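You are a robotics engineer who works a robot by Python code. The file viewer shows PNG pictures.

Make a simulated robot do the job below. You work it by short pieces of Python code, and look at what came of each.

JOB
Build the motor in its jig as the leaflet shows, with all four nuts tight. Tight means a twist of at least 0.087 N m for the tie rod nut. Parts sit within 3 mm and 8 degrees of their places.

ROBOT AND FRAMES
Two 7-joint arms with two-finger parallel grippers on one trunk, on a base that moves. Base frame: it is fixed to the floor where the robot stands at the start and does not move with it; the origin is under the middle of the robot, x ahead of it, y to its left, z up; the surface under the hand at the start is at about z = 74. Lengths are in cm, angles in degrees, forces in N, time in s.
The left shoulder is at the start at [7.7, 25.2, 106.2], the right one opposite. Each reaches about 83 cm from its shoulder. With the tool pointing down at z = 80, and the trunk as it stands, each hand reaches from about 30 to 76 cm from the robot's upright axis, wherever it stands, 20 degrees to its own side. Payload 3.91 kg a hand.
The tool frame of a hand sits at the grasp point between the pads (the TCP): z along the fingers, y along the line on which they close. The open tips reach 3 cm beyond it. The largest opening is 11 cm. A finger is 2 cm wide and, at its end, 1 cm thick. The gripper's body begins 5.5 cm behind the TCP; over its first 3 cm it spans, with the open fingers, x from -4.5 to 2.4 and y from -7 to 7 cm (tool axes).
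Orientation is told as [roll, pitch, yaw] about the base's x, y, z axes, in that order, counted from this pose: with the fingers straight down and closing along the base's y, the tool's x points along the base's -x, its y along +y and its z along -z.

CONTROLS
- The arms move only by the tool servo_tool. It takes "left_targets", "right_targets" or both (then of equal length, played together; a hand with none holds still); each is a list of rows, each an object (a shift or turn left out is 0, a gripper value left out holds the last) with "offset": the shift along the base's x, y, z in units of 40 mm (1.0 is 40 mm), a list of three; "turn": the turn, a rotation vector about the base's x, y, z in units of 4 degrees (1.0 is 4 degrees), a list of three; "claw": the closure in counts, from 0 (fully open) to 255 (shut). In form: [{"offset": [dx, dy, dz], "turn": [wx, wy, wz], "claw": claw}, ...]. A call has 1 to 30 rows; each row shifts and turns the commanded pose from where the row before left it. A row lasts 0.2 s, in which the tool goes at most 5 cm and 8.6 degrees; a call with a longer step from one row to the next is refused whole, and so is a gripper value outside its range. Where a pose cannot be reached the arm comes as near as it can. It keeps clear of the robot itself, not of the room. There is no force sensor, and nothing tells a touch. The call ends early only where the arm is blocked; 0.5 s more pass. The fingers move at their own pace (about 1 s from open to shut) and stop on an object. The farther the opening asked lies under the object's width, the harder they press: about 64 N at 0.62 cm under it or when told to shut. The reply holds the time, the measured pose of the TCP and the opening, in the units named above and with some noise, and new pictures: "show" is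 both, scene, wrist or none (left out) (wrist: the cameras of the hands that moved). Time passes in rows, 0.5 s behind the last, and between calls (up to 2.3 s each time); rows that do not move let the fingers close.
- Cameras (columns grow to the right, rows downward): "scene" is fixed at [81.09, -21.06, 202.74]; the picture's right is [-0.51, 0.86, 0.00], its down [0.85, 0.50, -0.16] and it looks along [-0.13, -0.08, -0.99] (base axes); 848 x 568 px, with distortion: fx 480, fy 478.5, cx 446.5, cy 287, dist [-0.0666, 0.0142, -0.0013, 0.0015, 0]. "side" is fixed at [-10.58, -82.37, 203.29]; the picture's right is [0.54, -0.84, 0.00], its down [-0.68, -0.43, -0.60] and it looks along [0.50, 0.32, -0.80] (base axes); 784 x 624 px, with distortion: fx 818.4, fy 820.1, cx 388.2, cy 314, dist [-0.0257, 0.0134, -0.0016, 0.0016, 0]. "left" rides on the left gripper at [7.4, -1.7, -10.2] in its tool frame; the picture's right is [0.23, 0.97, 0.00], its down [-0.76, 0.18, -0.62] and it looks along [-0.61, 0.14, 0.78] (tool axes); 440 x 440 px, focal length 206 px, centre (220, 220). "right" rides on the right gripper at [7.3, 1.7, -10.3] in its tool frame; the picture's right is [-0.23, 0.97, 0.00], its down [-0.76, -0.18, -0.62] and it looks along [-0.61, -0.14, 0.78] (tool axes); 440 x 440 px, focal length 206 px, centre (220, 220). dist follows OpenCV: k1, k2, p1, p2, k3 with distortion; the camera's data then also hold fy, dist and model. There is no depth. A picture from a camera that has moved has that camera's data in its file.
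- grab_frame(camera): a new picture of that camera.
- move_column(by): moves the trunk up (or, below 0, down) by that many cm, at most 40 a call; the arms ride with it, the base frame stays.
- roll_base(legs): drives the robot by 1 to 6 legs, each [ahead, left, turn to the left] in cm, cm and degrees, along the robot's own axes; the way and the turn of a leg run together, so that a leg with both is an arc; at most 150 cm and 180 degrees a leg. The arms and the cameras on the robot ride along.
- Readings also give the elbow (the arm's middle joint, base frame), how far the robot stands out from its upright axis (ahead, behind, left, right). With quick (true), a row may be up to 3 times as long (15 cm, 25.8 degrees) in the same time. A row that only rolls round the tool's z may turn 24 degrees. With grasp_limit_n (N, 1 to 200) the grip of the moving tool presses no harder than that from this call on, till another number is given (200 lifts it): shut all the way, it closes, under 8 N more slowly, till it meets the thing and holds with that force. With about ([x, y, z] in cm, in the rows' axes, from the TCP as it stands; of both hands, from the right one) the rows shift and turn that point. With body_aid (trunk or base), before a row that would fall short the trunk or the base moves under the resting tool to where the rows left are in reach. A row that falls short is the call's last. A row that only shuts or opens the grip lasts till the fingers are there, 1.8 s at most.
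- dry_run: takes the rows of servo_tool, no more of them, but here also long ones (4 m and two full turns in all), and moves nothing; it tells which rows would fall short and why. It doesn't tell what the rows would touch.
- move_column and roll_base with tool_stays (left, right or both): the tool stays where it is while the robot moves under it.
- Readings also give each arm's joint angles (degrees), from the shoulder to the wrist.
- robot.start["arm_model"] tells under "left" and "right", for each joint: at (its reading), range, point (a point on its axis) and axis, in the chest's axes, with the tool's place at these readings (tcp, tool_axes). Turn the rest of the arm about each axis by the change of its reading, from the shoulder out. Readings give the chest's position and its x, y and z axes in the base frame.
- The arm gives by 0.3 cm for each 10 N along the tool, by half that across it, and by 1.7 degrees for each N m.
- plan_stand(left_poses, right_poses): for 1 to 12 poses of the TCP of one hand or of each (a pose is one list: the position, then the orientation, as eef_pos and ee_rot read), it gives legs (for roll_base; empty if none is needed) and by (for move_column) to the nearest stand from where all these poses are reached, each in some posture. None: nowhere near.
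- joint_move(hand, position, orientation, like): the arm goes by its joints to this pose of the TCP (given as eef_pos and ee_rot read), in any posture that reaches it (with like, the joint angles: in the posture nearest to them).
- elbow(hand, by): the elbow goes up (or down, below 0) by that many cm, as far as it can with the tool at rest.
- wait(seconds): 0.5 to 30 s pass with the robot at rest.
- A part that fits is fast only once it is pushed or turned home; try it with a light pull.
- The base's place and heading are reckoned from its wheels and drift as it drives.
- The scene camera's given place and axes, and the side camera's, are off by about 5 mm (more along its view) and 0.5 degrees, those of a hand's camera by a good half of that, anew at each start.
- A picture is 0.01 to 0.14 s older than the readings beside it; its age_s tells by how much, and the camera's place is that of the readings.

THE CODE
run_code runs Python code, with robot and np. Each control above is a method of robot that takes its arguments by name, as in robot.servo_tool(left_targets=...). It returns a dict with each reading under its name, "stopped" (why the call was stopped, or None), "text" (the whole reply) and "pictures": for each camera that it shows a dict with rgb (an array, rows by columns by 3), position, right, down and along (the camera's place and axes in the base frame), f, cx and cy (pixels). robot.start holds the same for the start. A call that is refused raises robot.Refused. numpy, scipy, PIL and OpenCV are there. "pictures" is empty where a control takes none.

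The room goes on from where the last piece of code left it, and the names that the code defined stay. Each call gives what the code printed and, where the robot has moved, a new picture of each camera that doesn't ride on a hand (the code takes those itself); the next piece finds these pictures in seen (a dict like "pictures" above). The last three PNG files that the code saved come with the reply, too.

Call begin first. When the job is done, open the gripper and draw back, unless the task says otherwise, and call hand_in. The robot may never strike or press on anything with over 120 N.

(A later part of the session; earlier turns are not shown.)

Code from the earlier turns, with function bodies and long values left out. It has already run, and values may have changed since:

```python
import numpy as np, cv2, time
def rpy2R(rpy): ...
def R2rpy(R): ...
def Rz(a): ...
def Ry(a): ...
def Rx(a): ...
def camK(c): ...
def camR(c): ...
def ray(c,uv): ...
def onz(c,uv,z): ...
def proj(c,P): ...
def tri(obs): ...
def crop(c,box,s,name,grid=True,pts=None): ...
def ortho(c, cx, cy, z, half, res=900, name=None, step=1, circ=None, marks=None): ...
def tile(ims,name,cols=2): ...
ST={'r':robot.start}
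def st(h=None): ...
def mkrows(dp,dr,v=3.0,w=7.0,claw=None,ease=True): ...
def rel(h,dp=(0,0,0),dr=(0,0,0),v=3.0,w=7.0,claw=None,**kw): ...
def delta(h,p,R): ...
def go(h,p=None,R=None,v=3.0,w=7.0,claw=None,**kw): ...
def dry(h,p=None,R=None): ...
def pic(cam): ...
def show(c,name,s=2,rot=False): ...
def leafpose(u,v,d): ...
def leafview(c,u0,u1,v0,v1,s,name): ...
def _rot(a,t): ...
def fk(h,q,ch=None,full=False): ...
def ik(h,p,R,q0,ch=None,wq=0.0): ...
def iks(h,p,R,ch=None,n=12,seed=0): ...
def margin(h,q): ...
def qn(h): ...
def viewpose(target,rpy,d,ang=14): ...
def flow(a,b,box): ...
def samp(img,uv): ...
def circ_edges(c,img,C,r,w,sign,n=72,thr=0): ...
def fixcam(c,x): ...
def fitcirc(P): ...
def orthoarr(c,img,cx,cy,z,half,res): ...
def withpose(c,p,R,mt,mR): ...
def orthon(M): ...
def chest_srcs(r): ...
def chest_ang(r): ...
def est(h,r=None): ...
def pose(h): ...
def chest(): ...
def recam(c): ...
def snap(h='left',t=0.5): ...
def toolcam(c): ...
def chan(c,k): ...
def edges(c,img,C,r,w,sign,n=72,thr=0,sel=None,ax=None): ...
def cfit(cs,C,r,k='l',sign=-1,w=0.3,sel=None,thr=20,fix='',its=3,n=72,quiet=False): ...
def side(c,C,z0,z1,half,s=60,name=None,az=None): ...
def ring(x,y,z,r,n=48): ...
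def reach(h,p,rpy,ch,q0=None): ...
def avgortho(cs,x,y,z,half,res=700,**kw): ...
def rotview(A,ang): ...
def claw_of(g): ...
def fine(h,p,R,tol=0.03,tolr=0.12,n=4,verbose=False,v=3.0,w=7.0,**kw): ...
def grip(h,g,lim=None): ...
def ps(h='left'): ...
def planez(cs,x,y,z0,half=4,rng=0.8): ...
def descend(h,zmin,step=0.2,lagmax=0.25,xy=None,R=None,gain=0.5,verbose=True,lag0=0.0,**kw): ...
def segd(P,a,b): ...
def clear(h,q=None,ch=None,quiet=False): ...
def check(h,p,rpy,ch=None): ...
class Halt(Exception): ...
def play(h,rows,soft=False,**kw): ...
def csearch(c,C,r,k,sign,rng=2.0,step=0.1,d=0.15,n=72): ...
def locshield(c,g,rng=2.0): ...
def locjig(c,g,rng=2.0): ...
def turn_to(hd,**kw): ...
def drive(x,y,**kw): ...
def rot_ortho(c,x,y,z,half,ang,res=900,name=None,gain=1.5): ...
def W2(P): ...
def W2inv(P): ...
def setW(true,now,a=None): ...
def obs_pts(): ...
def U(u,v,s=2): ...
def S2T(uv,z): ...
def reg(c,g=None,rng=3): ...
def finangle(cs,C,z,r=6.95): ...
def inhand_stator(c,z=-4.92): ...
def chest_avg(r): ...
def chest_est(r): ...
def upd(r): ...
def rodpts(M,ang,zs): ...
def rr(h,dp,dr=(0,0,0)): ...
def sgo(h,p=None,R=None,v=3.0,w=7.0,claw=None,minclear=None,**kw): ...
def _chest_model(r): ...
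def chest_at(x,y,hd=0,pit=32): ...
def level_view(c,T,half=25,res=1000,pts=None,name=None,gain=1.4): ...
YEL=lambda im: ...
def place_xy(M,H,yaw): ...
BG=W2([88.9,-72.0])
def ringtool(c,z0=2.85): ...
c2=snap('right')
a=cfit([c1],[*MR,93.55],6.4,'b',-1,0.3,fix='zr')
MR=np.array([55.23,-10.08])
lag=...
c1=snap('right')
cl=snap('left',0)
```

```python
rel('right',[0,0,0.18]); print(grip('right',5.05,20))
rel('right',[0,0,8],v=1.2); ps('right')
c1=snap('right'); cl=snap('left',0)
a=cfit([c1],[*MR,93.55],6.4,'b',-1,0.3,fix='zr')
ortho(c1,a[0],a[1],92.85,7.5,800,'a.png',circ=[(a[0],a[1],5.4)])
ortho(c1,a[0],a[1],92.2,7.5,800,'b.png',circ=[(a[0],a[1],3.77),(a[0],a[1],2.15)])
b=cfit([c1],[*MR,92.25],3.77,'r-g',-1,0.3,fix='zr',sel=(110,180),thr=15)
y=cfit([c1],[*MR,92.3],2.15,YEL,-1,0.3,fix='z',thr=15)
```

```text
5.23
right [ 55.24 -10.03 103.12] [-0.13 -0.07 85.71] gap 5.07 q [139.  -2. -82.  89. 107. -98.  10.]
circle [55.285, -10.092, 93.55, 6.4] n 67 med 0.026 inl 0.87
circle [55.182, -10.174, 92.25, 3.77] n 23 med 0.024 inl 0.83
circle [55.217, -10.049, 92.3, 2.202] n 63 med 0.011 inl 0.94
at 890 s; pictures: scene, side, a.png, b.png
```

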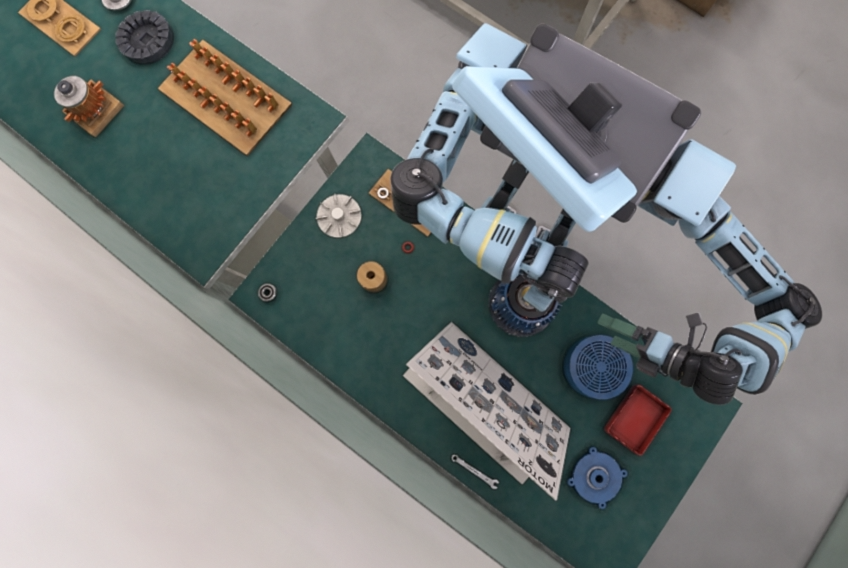

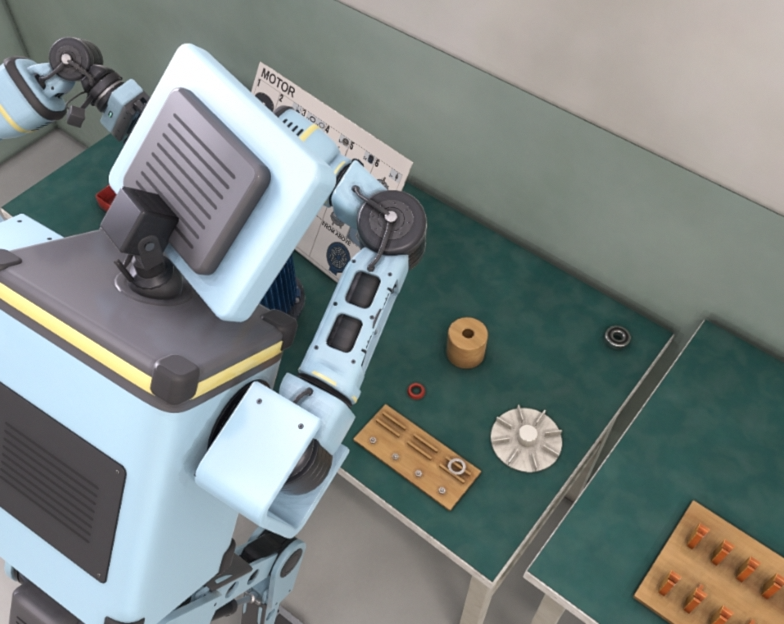

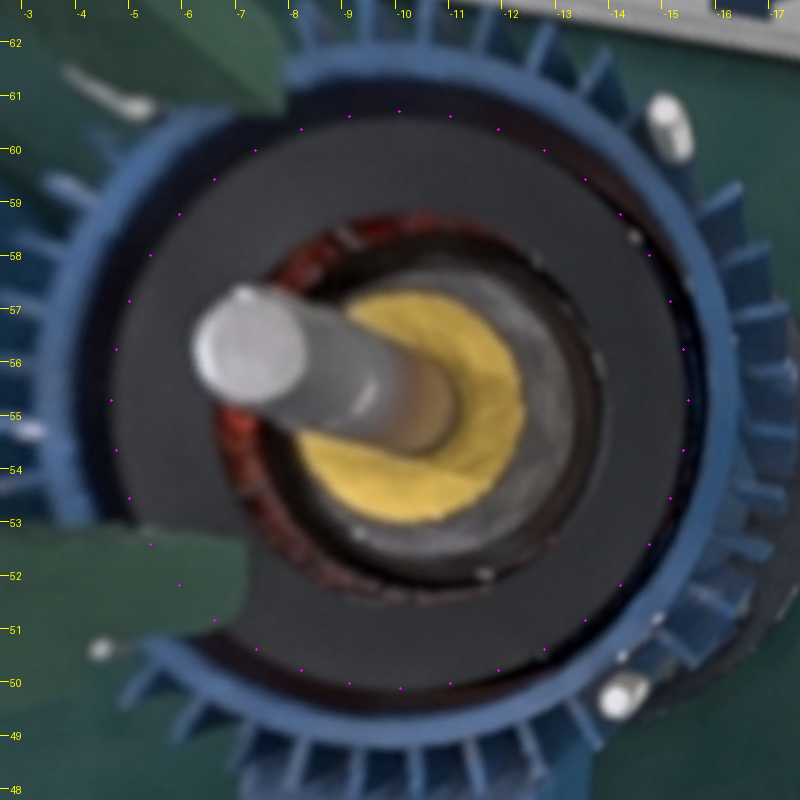

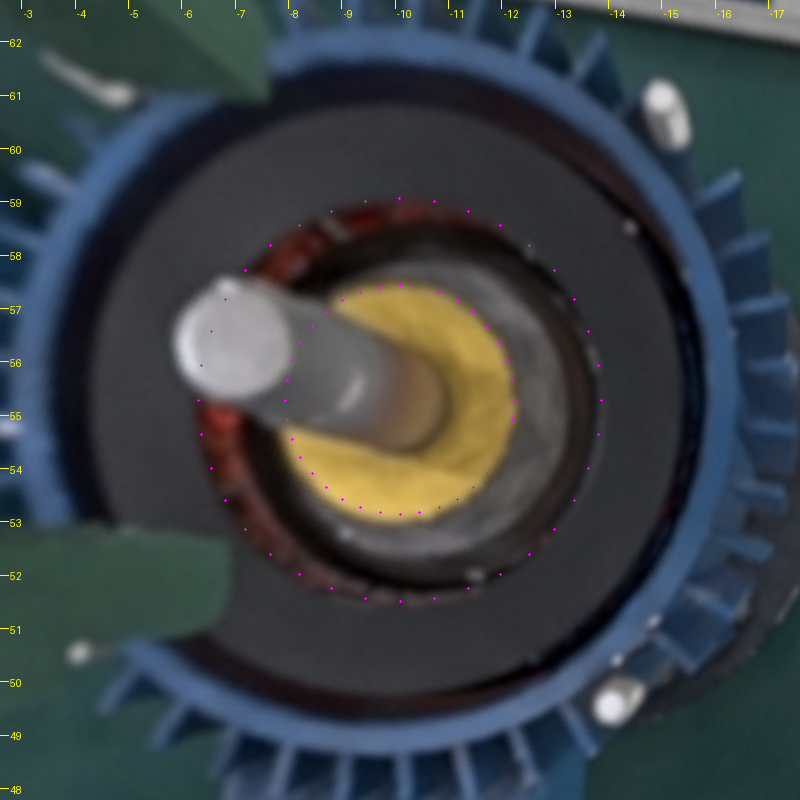

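```python
rel('left',[-3,4,4])
sgo('right',[66,-38,102],[0,0,60],minclear=3,claw=claw_of(7))
for (bx,by,hd,pit) in [(21,-29,1.6,32),(22,-31,1.6,32),(22,-27,1.6,32)]:
    ch=chest_at(bx,by,hd,pit); print('--',bx,by,hd,pit)
    check('right',[*BG,77.2],[0,0,45],ch); check('right',[*BG,86],[0,0,45],ch); check('right',[*MR,103],[0,0,85],ch)
print(robot.plan_stand(right_poses=[[*BG,77.2,0,0,45],[*BG,86,0,0,45]]))
```

```text
-- 21 -29 1.6 32
[ 89.27 -69.87  77.2 ] [0, 0, 45] [112.  31. -91.  32.  91. -80. -43.] err 0.00   clear [(18.0, 'body', 'rotor'), (19.3, 'fore', 'rotor'), (22.0, 'wrist', 'rotor')]
[ 89.27 -69.87  86.  ] [0, 0, 45] [121.  35. -91.  39.  91. -88. -39.] err 0.00   clear [(21.4, 'body', 'rotor'), (24.8, 'fore', 'rotor'), (26.0, 'wrist', 'rotor')]
[ 55.23 -10.08 103.  ] [0, 0, 85] [142. -17. -81.  78. 108. -96.  14.] err 0.00   clear [(8.9, 'body', 'mshaft'), (11.5, 'wrist', 'mshaft'), (12.1, 'body', 'motor')]
-- 22 -31 1.6 32
[ 89.27 -69.87  77.2 ] [0, 0, 45] [112.  35. -91.  43.  90. -80. -35.] err 0.00   clear [(18.0, 'body', 'rotor'), (20.7, 'fore', 'rotor'), (22.0, 'wrist', 'rotor')]
[ 89.27 -69.87  86.  ] [0, 0, 45] [121.  38. -91.  48.  90. -88. -33.] err 0.00   clear [(21.4, 'body', 'rotor'), (26.0, 'fore', 'rotor'), (26.0, 'wrist', 'rotor')]
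[ 55.23 -10.08 103.  ] [0, 0, 85] [143. -21. -81.  74. 108. -96.  14.] err 0.00   clear [(8.9, 'body', 'mshaft'), (11.5, 'wrist', 'mshaft'), (12.1, 'body', 'motor')]
-- 22 -27 1.6 32
[ 89.27 -69.87  77.2 ] [0, 0, 45] [112.  35. -91.  36.  91. -80. -43.] err 0.00   clear [(18.0, 'body', 'rotor'), (19.3, 'fore', 'rotor'), (22.0, 'wrist', 'rotor')]
[ 89.27 -69.87  86.  ] [0, 0, 45] [121.  38. -91.  42.  91. -88. -40.] err 0.00   clear [(21.4, 'body', 'rotor'), (24.7, 'fore', 'rotor'), (26.0, 'wrist', 'rotor')]
[ 55.23 -10.08 103.  ] [0, 0, 85] [142. -14. -81.  84. 109. -96.  18.] err 0.00   clear [(8.9, 'body', 'mshaft'), (11.5, 'wrist', 'mshaft'), (12.1, 'body', 'motor')]
{'stopped': None, 'text': 'legs: [[15.0, -15.0, 0.0]]\nby: 0.0', 'legs': [[15.0, -15.0, 0.0]], 'by': 0.0, 'pictures': {}}
at 894 s; pictures: scene, side
```

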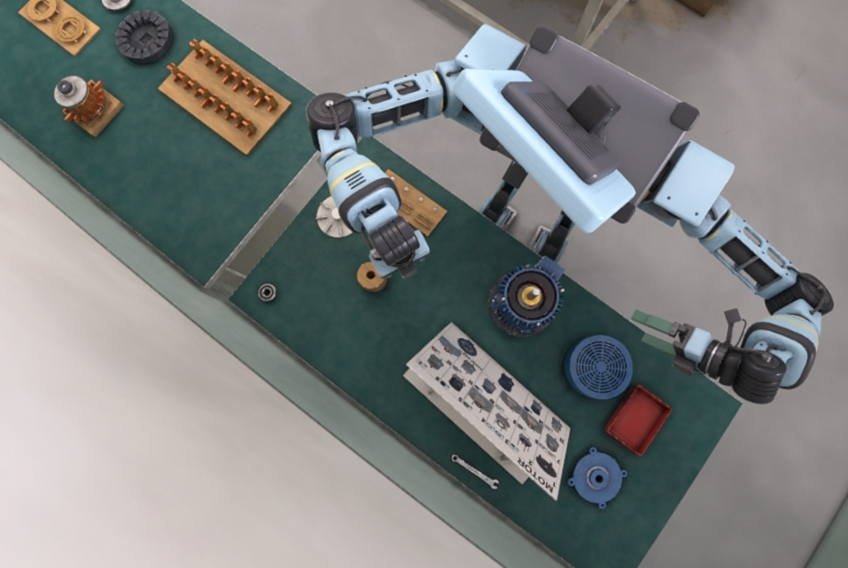

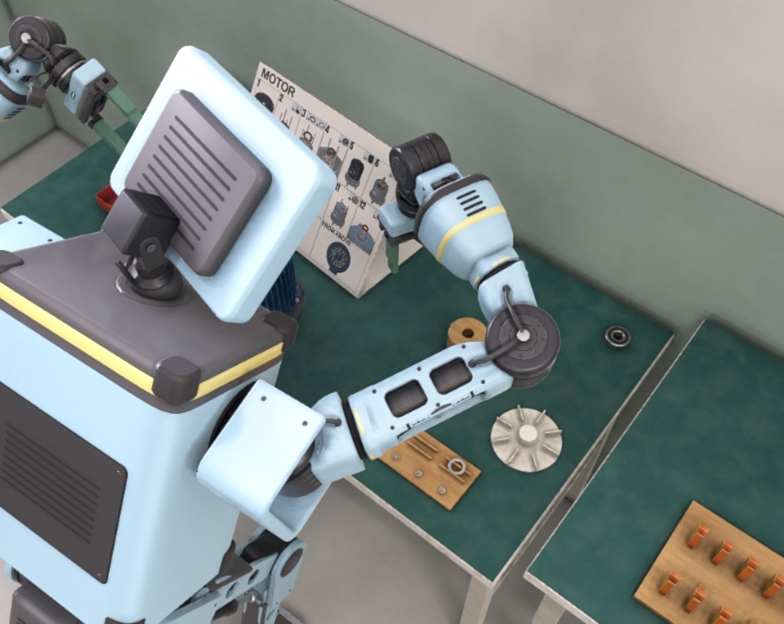

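```python
drive(22,-30); ps('right'); ps('left')
sgo('right',[84,-66,90],[0,0,30],minclear=3)
c1=snap('right'); ps('right'); show(c1,'a.png')
C=csearch(c1,[*BG,75.4],1.93,'r',1,4.0,d=0.2); print(C)
ortho(c1,C[0],C[1],75.4,5,700,'b.png',circ=[(C[0],C[1],2.35)])
```

```text
base [22.42, -30.32, 1.4]
right [ 72.36 -47.82 101.91] [ 0.42  0.19 60.01] gap 7.01 q [ 135.   40.  -82.  101.  104. -104.    6.]
left [ 59.41   2.24 112.05] [-54.65  -0.05  -0.08] gap 10.97 q [ 104.   82.  -40.  110.  -34.   88. -139.]
right [ 84.04 -66.06  90.08] [ 0.14 -0.   29.99] gap 7.01 q [123.  48. -87.  74.  90. -94.  -3.]
[ 89.47 -70.17  75.4 ]
at 898 s; pictures: scene, side, a.png, b.png
```

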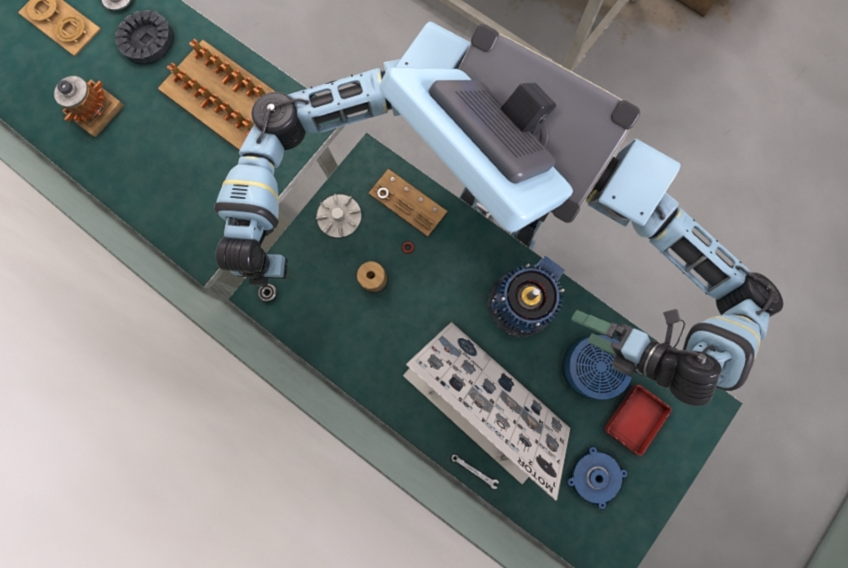

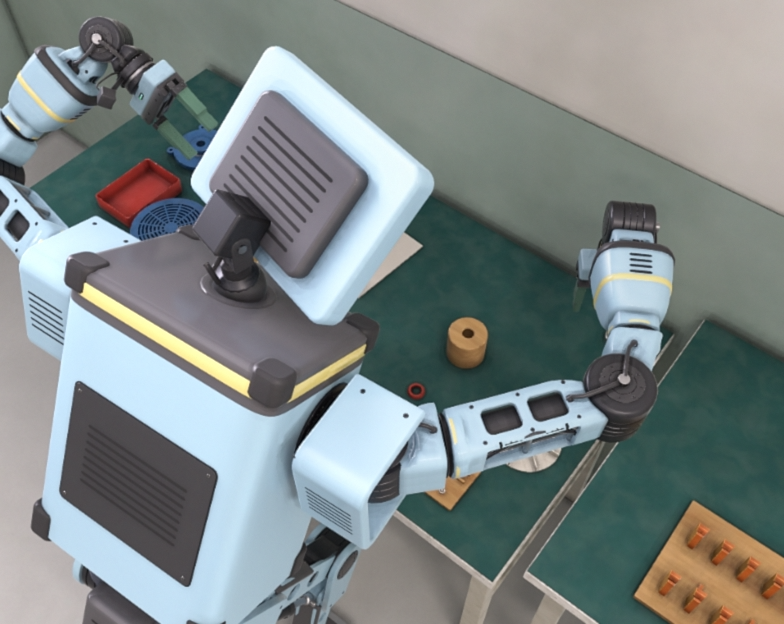

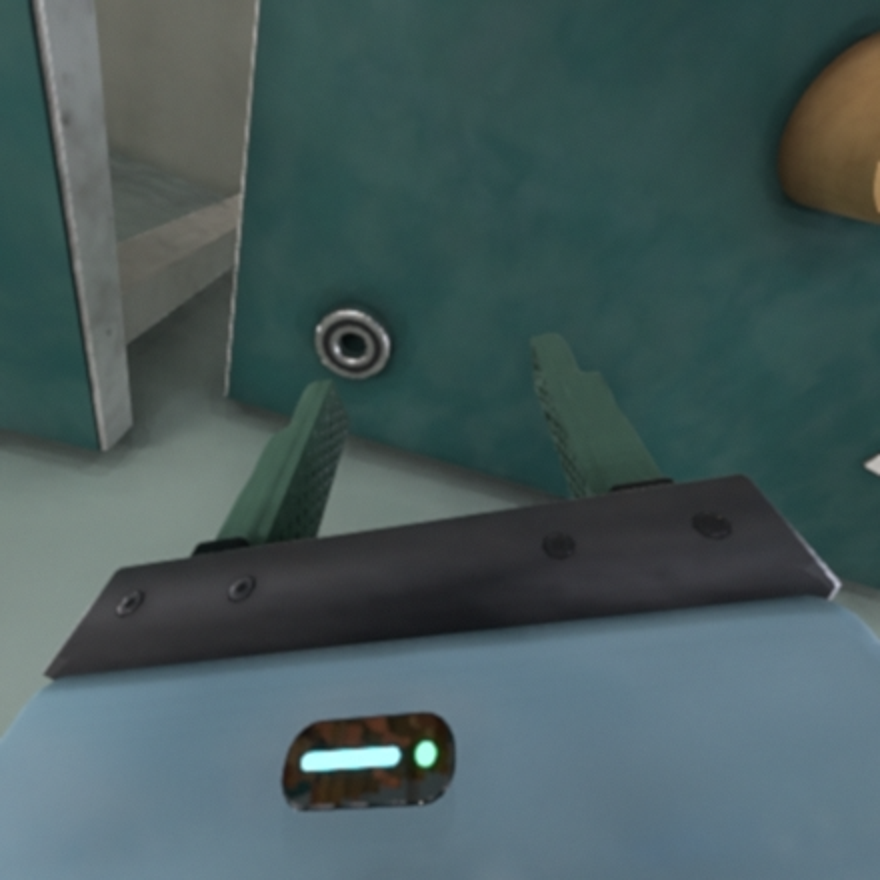

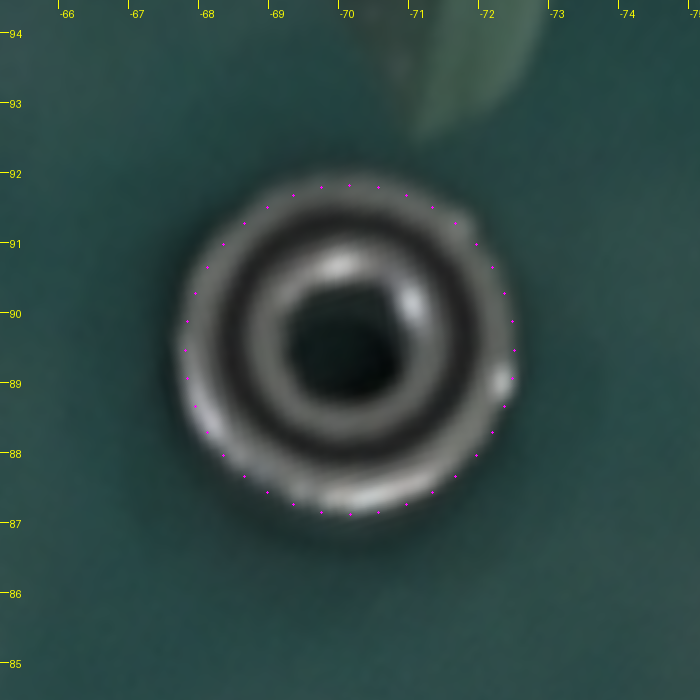

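```python
sgo('right',[89.5,-70.1,81.5],[0,0,10]); c1=snap('right'); ps('right')
b=cfit([c1],[89.5,-70.1,75.5],1.93,'r',1,0.2,fix='r')
b=cfit([c1],[89.5,-70.1,75.5],1.93,'r',1,0.2,fix='z')
sgo('right',[b[0],b[1],78.9],[0,0,10],v=1.5); c2=snap('right'); ps('right')
b=cfit([c1,c2],[b[0],b[1],75.5],1.93,'r',1,0.2,fix='r')
b2=cfit([c2],[b[0],b[1],75.5],1.93,'r',1,0.2,fix='z')
ortho(c2,b[0],b[1],b[2],4,700,'b.png',circ=[(b[0],b[1],2.35),(b[0],b[1],1.0)])
```

```text
right [ 89.46 -69.99  81.46] [-0.01 -0.03 10.23] gap 7.01 q [116.  38. -90.  47.  89. -84.   1.]
circle [89.172, -69.909, 76.291, 1.93] n 70 med 0.029 inl 0.61
circle [89.551, -69.938, 75.5, 2.029] n 70 med 0.032 inl 0.61
right [ 89.58 -70.06  78.79] [-0.06 -0.02  9.77] gap 7.01 q [114.  36. -90.  44.  88. -82.  -0.]
circle [89.858, -70.04, 75.216, 1.93] n 144 med 0.013 inl 1.00
circle [89.701, -70.039, 75.5, 1.891] n 72 med 0.008 inl 1.00
at 902 s; pictures: scene, side, b.png
```

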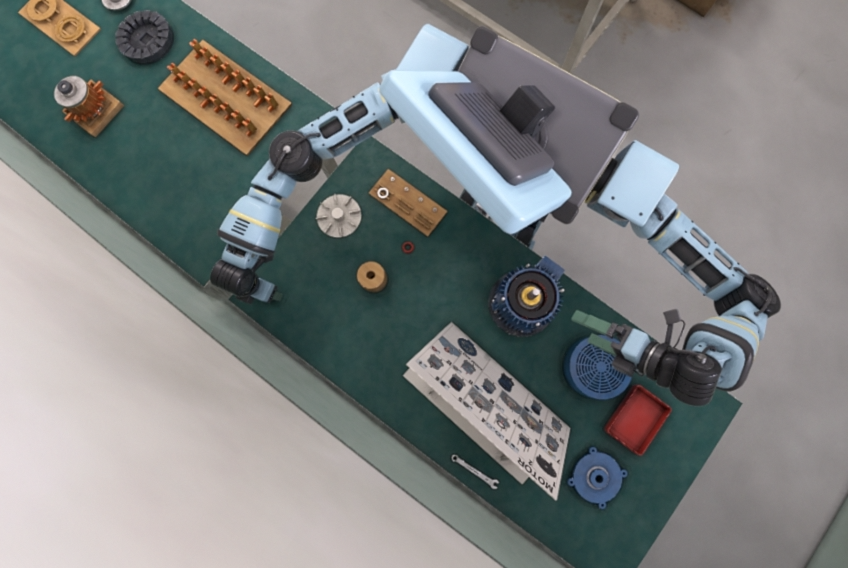

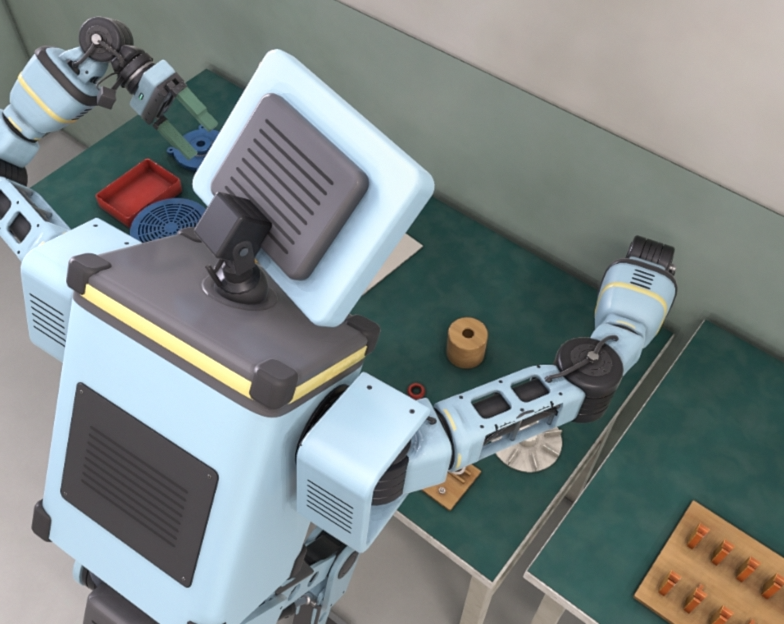

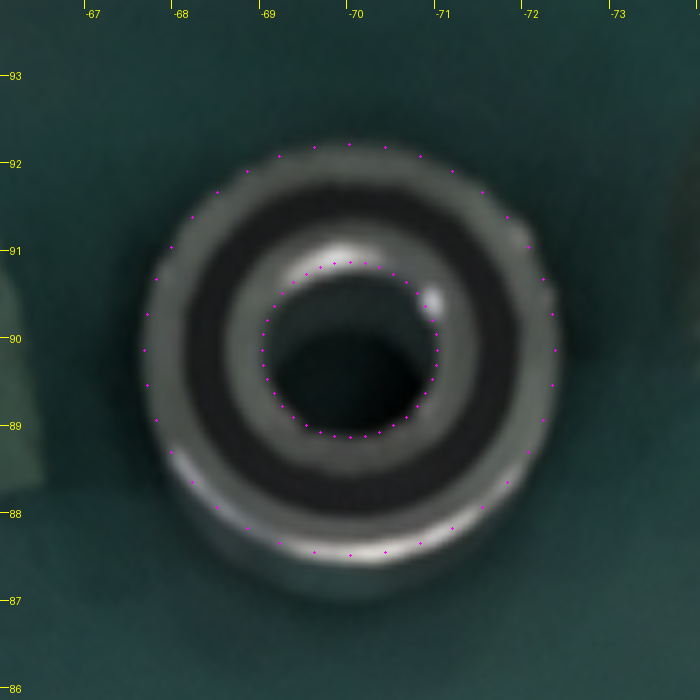

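```python
sgo('right',[89.75,-70.04,79.2],[0,0,-80],w=12 if False else 7); c3=snap('right'); ps('right')
b=cfit([c2,c3],[89.75,-70.04,75.4],1.9,'r',1,0.2)
fine('right',[b[0],b[1],79.2],[0,0,-80]); go('right',[b[0],b[1],b[2]-1.4+0.35+3],[0,0,-80],v=0.8)
fine('right',[b[0],b[1],b[2]-1.4+0.35+3],[0,0,-80],tol=0.04); ps('right')
print(grip('right',0,40)); ps('right')
rel('right',[0,0,3],v=1); c4=snap('right'); ps('right')
HB=cfit([toolcam(c4)],[0,0,1.95],b[3],'r',1,0.2,fix='r'); HB=cfit([toolcam(c4)],[0,0,1.95],b[3],'r',1,0.2,fix='z')
crop(c4,(150,120,290,260),6,'a.png')
```

```text
right [ 89.72 -70.06  79.31] [ -0.02   0.04 -79.87] gap 7.01 q [113.  36. -88.  43.  88. -82.  89.]
circle [89.778, -70.063, 75.391, 1.903] n 144 med 0.016 inl 1.00
right [ 89.65 -70.06  77.38] [ -0.02   0.   -80.07] gap 7.01 q [111.  35. -87.  42.  87. -81.  88.]
4.59
right [ 89.65 -70.12  77.37] [ -0.03  -0.01 -80.16] gap 4.59 q [111.  35. -87.  41.  87. -81.  88.]
right [ 89.73 -69.98  80.38] [  0.05   0.04 -80.07] gap 4.59 q [115.  36. -89.  44.  89. -83.  90.]
circle [0.011, 0.004, 2.05, 1.903] n 72 med 0.007 inl 1.00
circle [0.071, 0.02, 1.95, 1.887] n 72 med 0.007 inl 1.00
at 915 s; pictures: scene, side, a.png
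```

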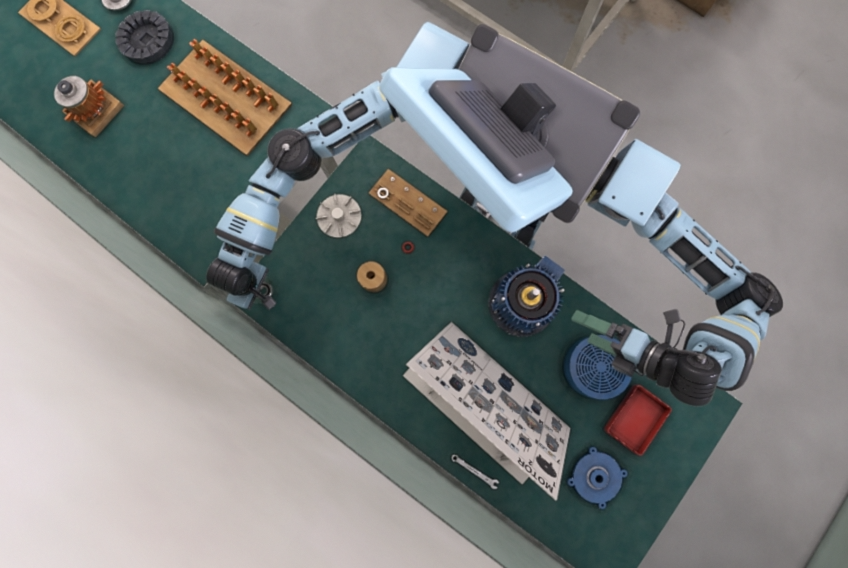

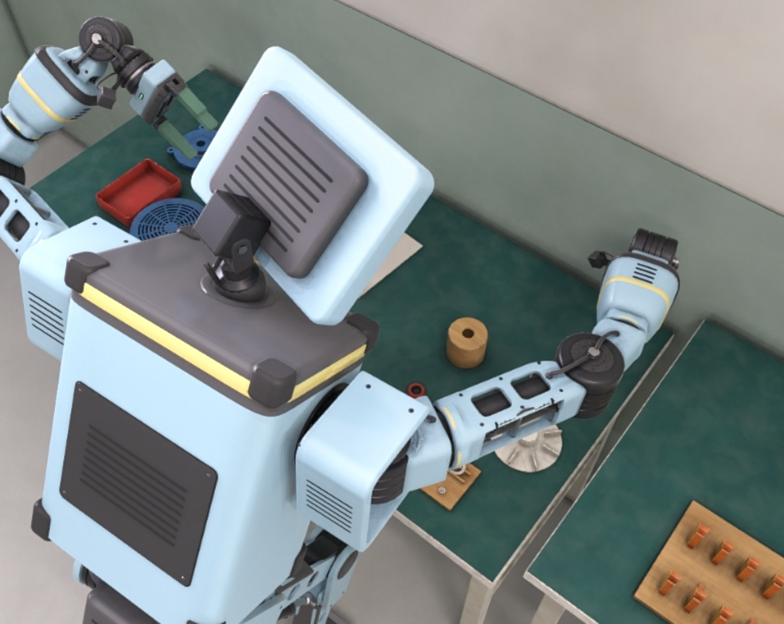

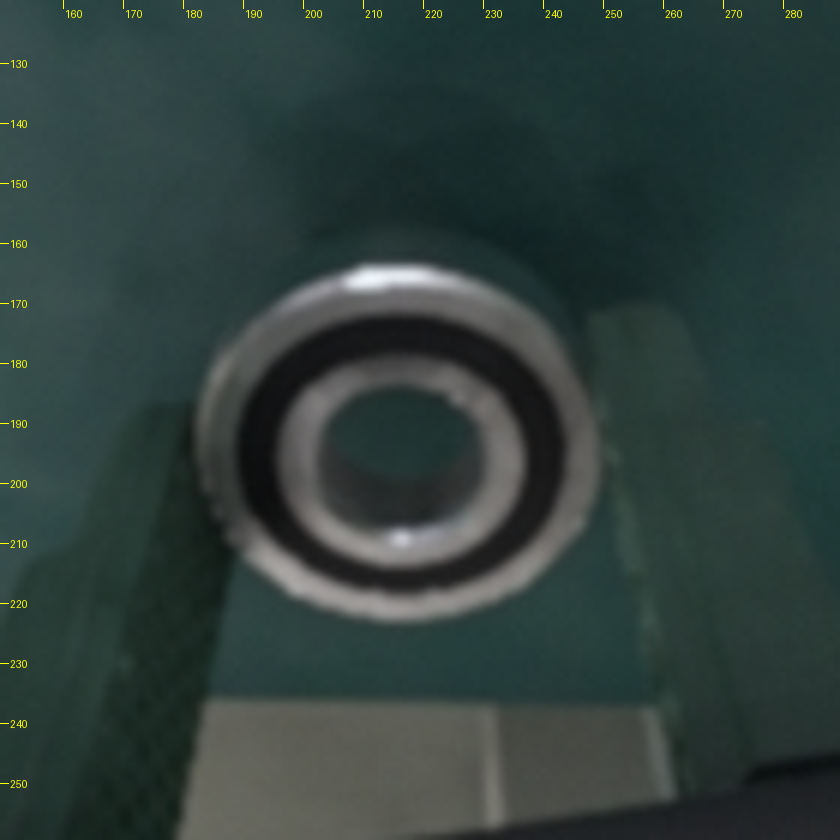

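```python
HB=np.array([0.04,0.01,2.0])
sgo('right',[72,-48,100],[0,0,20],minclear=3)
drive(16.0,-20.5)
r=upd(robot.move_column(by=12,tool_stays='both')); ps('right'); ps('left')
sgo('right',[58,-22,106],[0,0,85.7],minclear=3)
sgo('right',[55.2,-12,105],[0,0,85.7],minclear=3)
c1=snap('right'); ps('right')
C=csearch(c1,[*MR,93.55],6.4,'b',-1,3.0); print(C)
a=cfit([c1],C,6.4,'b',-1,0.3,fix='zr'); show(c1,'a.png')
```

```text
base [15.52, -20.33, 1.7]
right [ 65.08 -37.88  99.85] [ 0.06 -0.1  20.06] gap 4.59 q [112.  40. -92. 102.  91. -88.  43.]
left [ 52.44  12.36 112.01] [-54.76   0.09   0.1 ] gap 10.97 q [  84.   85.  -54.  112.  -39.   75. -158.]
right [ 55.22 -12.18 105.02] [-0.33 -0.1  85.51] gap 4.59 q [117.   2. -88.  94.  96. -92.   8.]
[ 55.13 -10.18  93.55]
circle [55.192, -10.233, 93.55, 6.4] n 61 med 0.026 inl 0.69
at 927 s; pictures: scene, side, a.png
```

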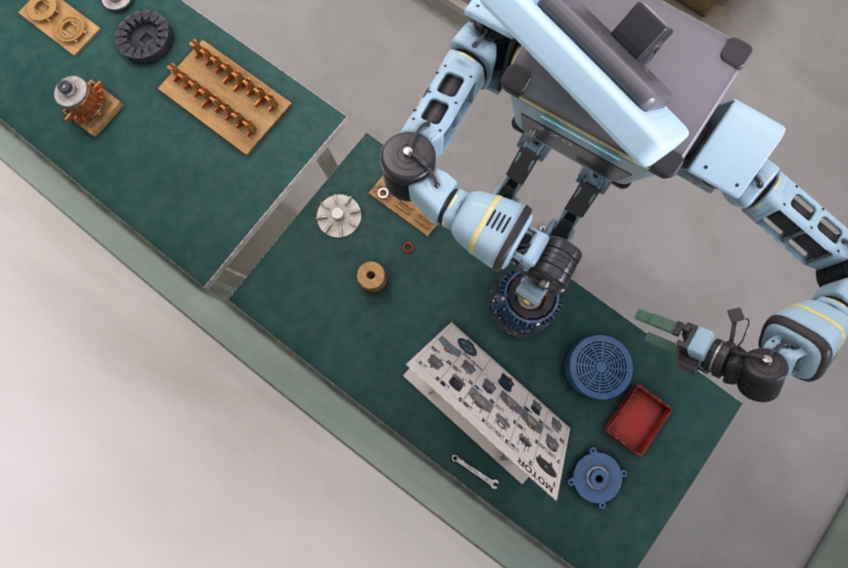

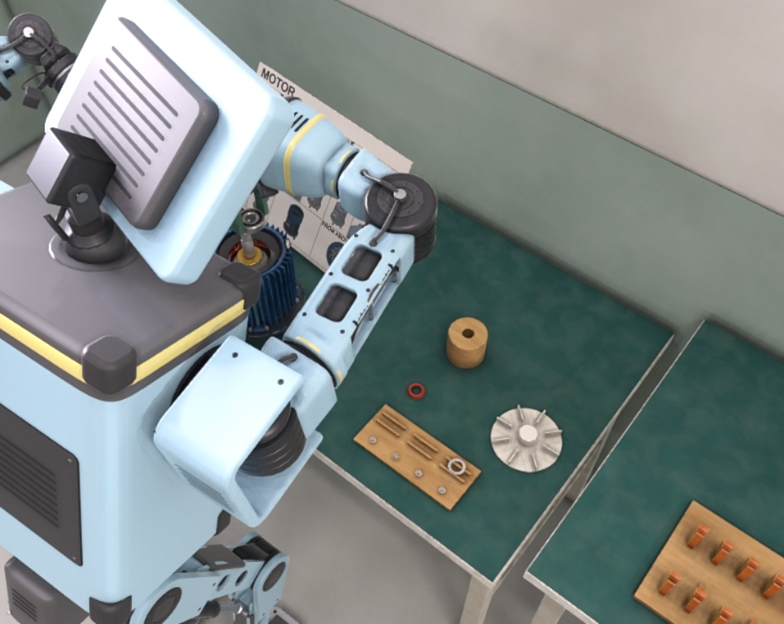

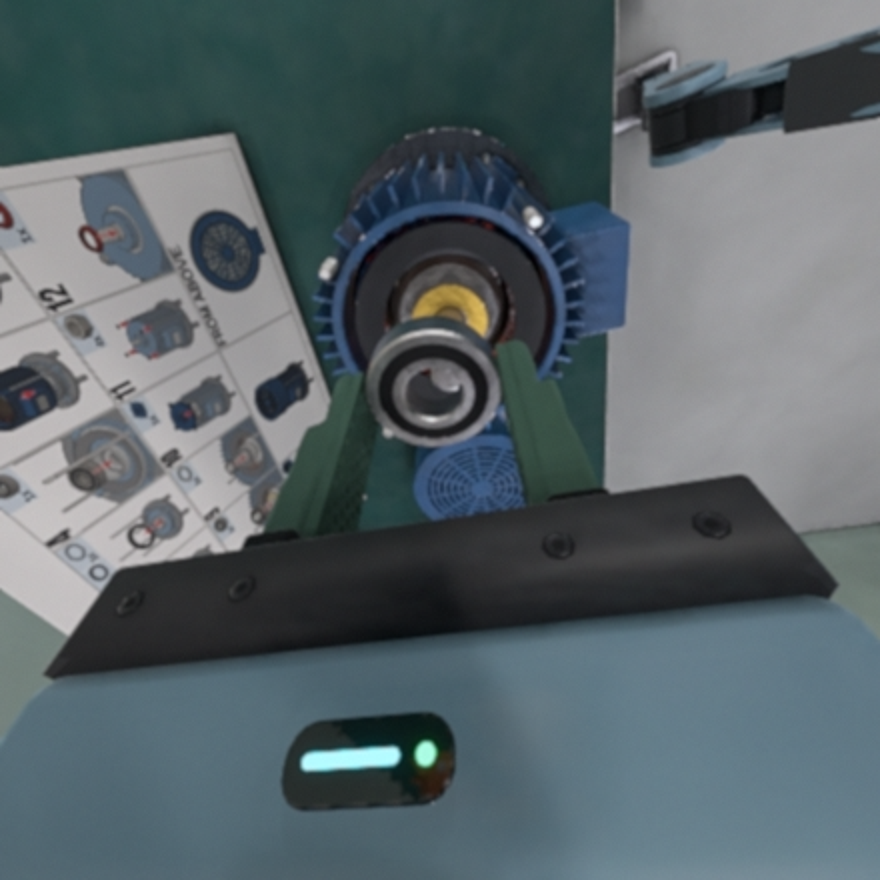

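```python
MR=a[:2].copy()
sgo('right',[MR[0],MR[1]+3.0,103.5],[0,0,85.7]); c1=snap('right')
sgo('right',[MR[0]+3,MR[1],103.5],[0,0,-4.3]); c2=snap('right'); ps('right')
for c in (c1,c2):
    cfit([c],[*MR,93.55],6.4,'b',-1,0.3,fix='zr')
    cfit([c],[*MR,92.3],2.2,YEL,-1,0.3,fix='z',thr=15)
    cfit([c],[*MR,98.45],0.85,'b',-1,0.25,fix='z',sel=(80,180))
s=cfit([c1,c2],[*MR,93.55],6.4,'b',-1,0.3,fix='r')
y=cfit([c1,c2],[*MR,92.3],2.2,YEL,-1,0.3,thr=15)
t=cfit([c1,c2],[*MR,98.45],0.85,'b',-1,0.25,sel=(80,180))
tile([ortho(c,t[0],t[1],t[2],2.5,600,circ=[(t[0],t[1],t[3])]) for c in (c1,c2)],'a.png')
sgo('left',[56,6,104],[-60,0,0]); cl=snap('left'); show(cl,'b.png')
```

```text
right [ 58.08 -10.17 103.73] [ 0.01  0.09 -3.99] gap 4.59 q [117.  -2. -91.  84.  96. -90.  91.]
circle [55.189, -10.23, 93.55, 6.4] n 67 med 0.023 inl 0.75
circle [55.126, -10.219, 92.3, 2.179] n 62 med 0.013 inl 0.95
circle [55.159, -10.306, 98.45, 0.881] n 38 med 0.013 inl 0.92
circle [55.207, -10.192, 93.55, 6.4] n 69 med 0.014 inl 0.86
circle [55.145, -10.167, 92.3, 2.192] n 60 med 0.016 inl 1.00
circle [55.157, -10.167, 98.45, 0.902] n 37 med 0.012 inl 0.84
circle [55.202, -10.222, 93.464, 6.4] n 136 med 0.020 inl 0.87
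circle [55.156, -10.182, 92.16, 2.2] n 123 med 0.017 inl 0.96
circle [55.223, -10.236, 98.245, 0.88] n 78 med 0.018 inl 0.79
at 934 s; pictures: scene, side, a.png, b.png
```

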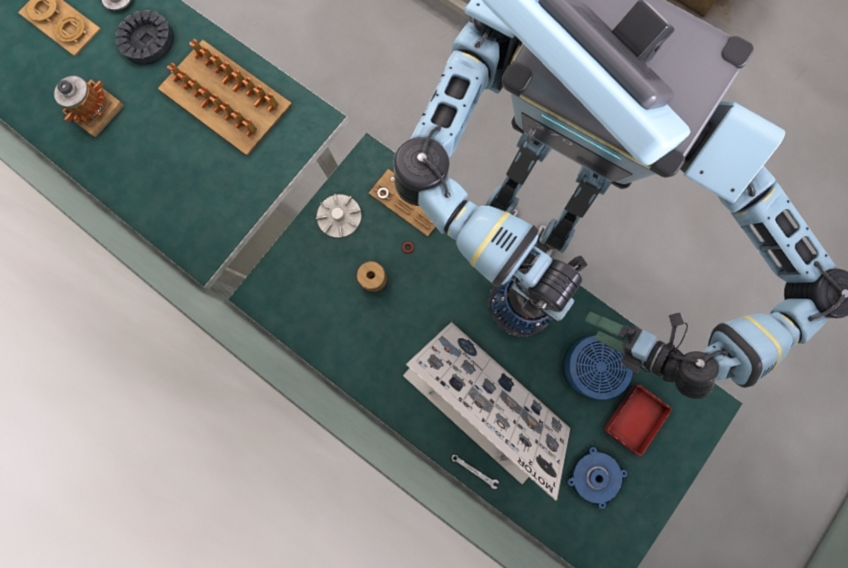

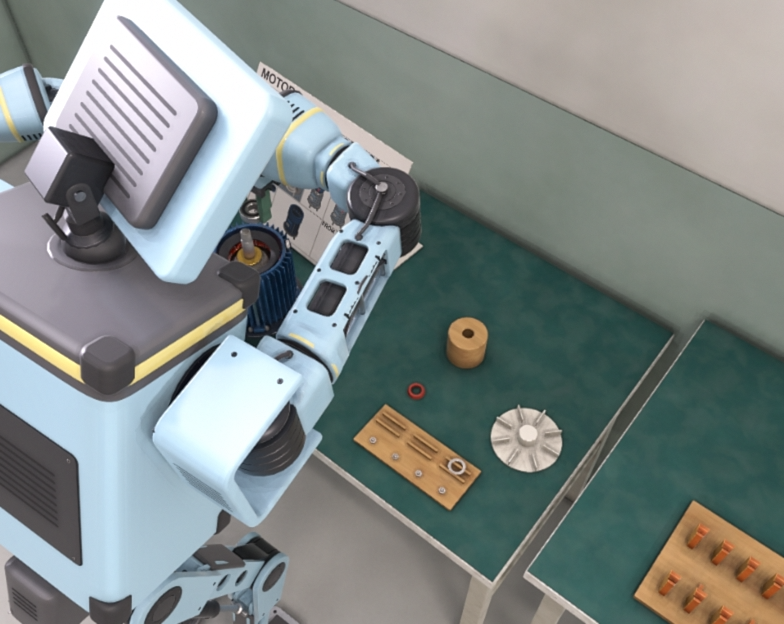

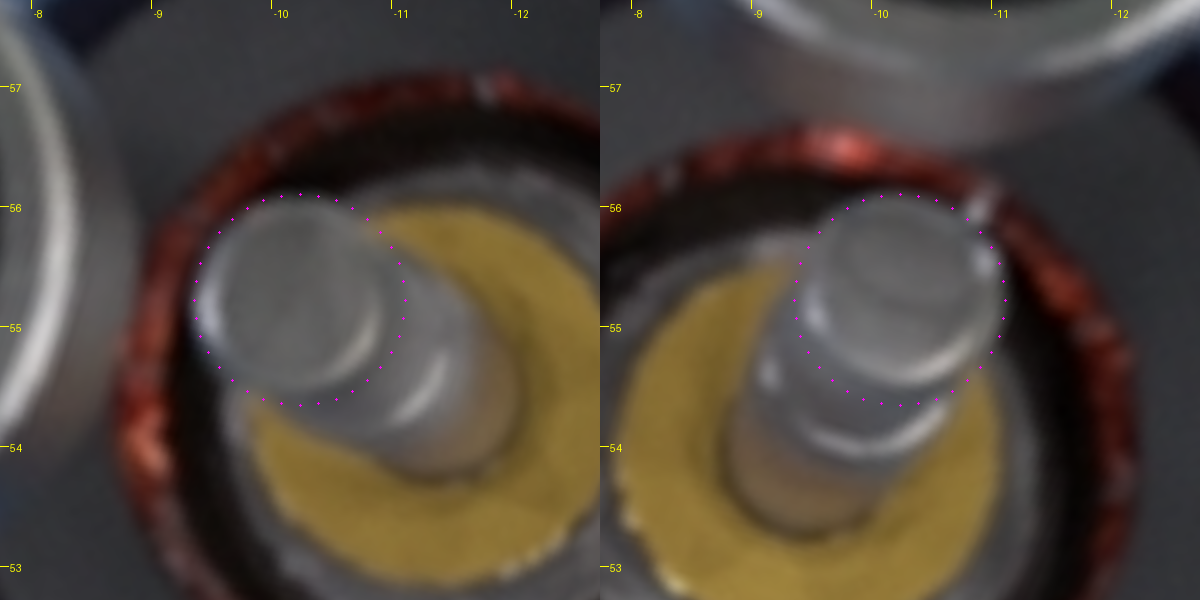

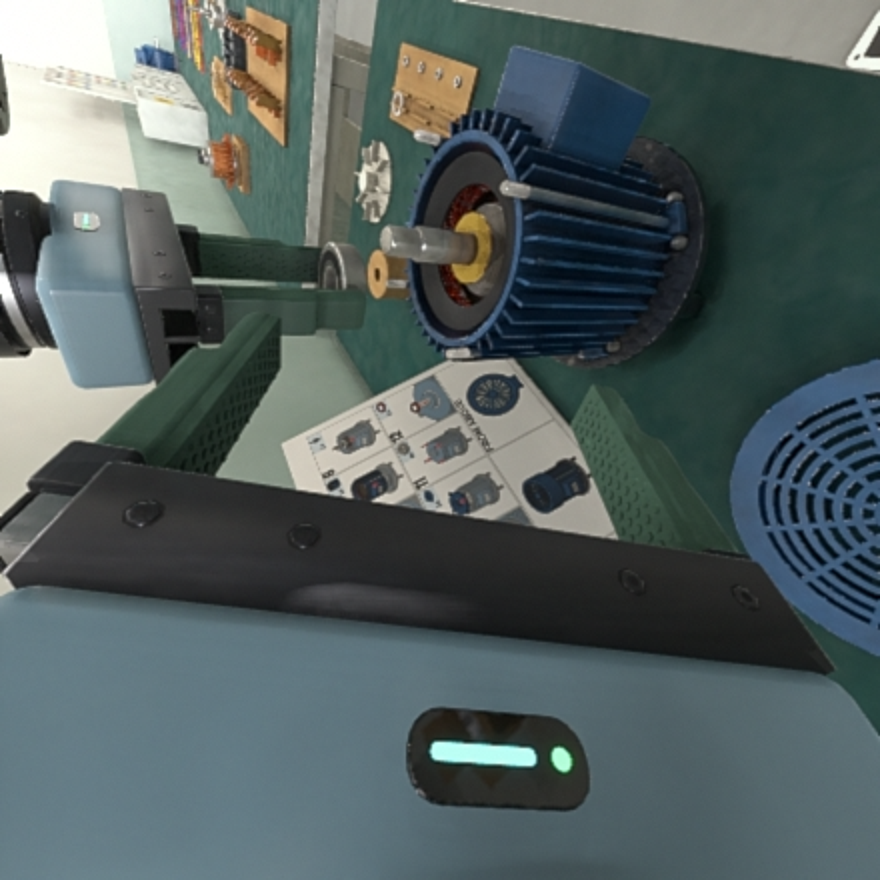

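```python
MR=np.array([55.20,-10.21]); YJ=-4.3
xy=place_xy(MR,HB,YJ); print(xy)
sgo('right',[*xy,102.6],[0,0,YJ],v=1.5); fine('right',[*xy,102.4],[0,0,YJ]); ps('right')
z,lag=descend('right',99.0,0.2,0.22,xy=xy,R=[0,0,YJ]); ps('right')
c1=snap('right'); cl=snap('left',0)
tile([crop(c1,(140,110,300,270),5,None),crop(cl,(140,50,300,210),5,None)],'a.png',2)
```

```text
[ 55.24 -10.22]
right [ 55.25 -10.29 102.35] [ 0.01  0.01 -4.57] gap 4.59 q [117.  -1. -92.  90.  96. -87.  97.]
101.61(0.06|55.18,-10.22) 101.43(0.08|55.29,-10.13) 101.24(0.09|55.19,-10.19) 101.07(0.12|55.30,-10.28) 100.81(0.06|55.21,-10.20) 100.70(0.15|55.22,-10.20) 100.39(0.04|55.18,-10.26) 100.21(0.06|55.24,-10.21) 100.03(0.08|55.25,-10.25) 99.85(0.10|55.25,-10.25) 99.66(0.12|55.20,-10.28) 99.41(0.06|55.23,-10.23) 99.23(0.09|55.31,-10.21) 99.11(0.11|55.23,-10.21)
right [ 55.23 -10.21  99.11] [-0.05 -0.09 -3.93] gap 4.59 q [114.  -1. -95.  90.  93. -85.  97.]
at 948 s; pictures: scene, side, a.png
```

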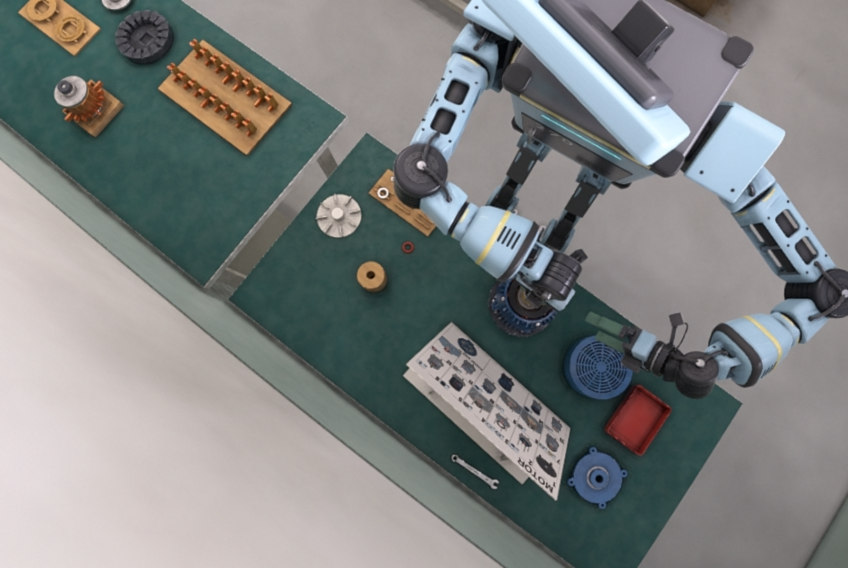

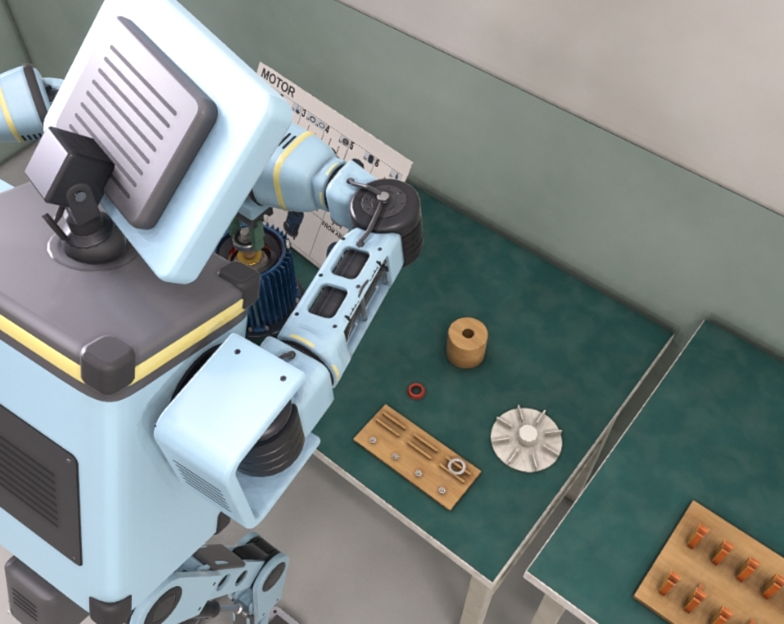

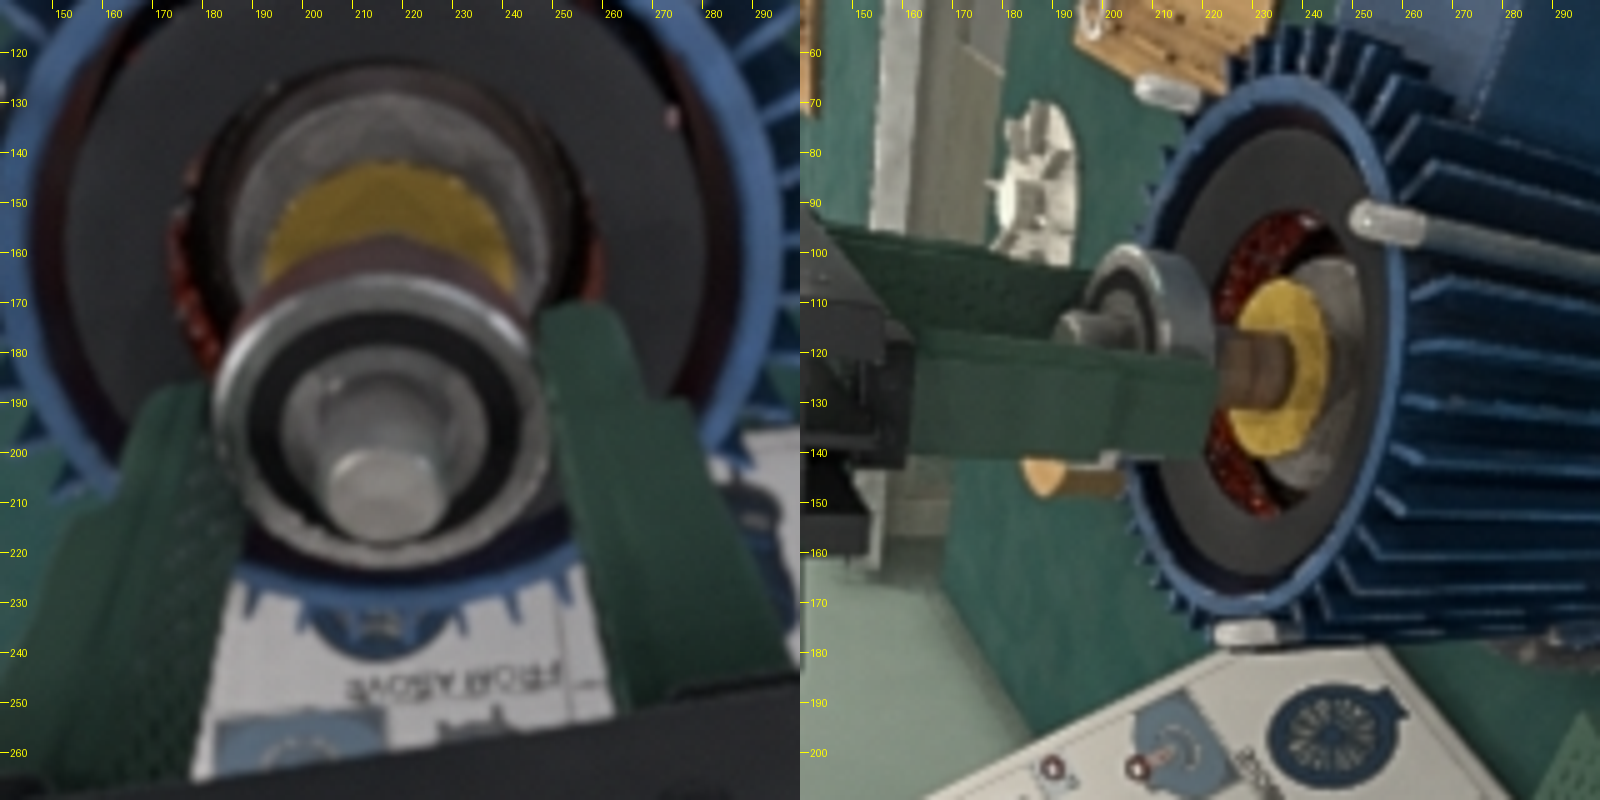

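```python
z,lag=descend('right',96.2,0.3,0.25,xy=xy,R=[0,0,YJ],lag0=0.09)
if lag<0.25: z,lag=descend('right',94.8,0.12,0.5,xy=xy,R=[0,0,YJ],lag0=0.09)
ps('right')
c1=snap('right'); cl=snap('left',0)
print(cfit([toolcam(c1)],[0,0,2.0],1.903,'r',1,0.2,fix='r'))
tile([crop(c1,(140,110,300,270),5,None),crop(cl,(140,50,300,210),5,None)],'a.png',2)
```

```text
98.69(-0.04|55.25,-10.26) 98.39(-0.04|55.36,-10.18) 98.15(0.03|55.30,-10.19) 97.84(0.01|55.28,-10.20) 97.54(0.01|55.21,-10.25) 97.28(0.05|55.15,-10.20) 96.99(0.06|55.22,-10.20) 96.67(0.05|55.18,-10.21) 96.38(0.05|55.24,-10.26) 96.21(0.01|55.25,-10.26)
96.09(0.08|55.17,-10.22) 95.91(0.03|55.30,-10.21) 95.78(0.02|55.21,-10.23) 95.67(0.03|55.20,-10.24) 95.67(0.14|55.20,-10.24) 95.63(0.22|55.22,-10.25) 95.63(0.35|55.23,-10.28) 95.68(0.52|55.34,-10.20)
right [ 55.34 -10.2   95.68] [-0.08 -0.13 -4.02] gap 4.59 q [111.  -2. -98.  89.  90. -82.  96.]
circle [-0.001, 0.001, 2.072, 1.903] n 59 med 0.009 inl 0.95
[-0.    0.    2.07  1.9 ]
at 957 s; pictures: scene, side, a.png
```

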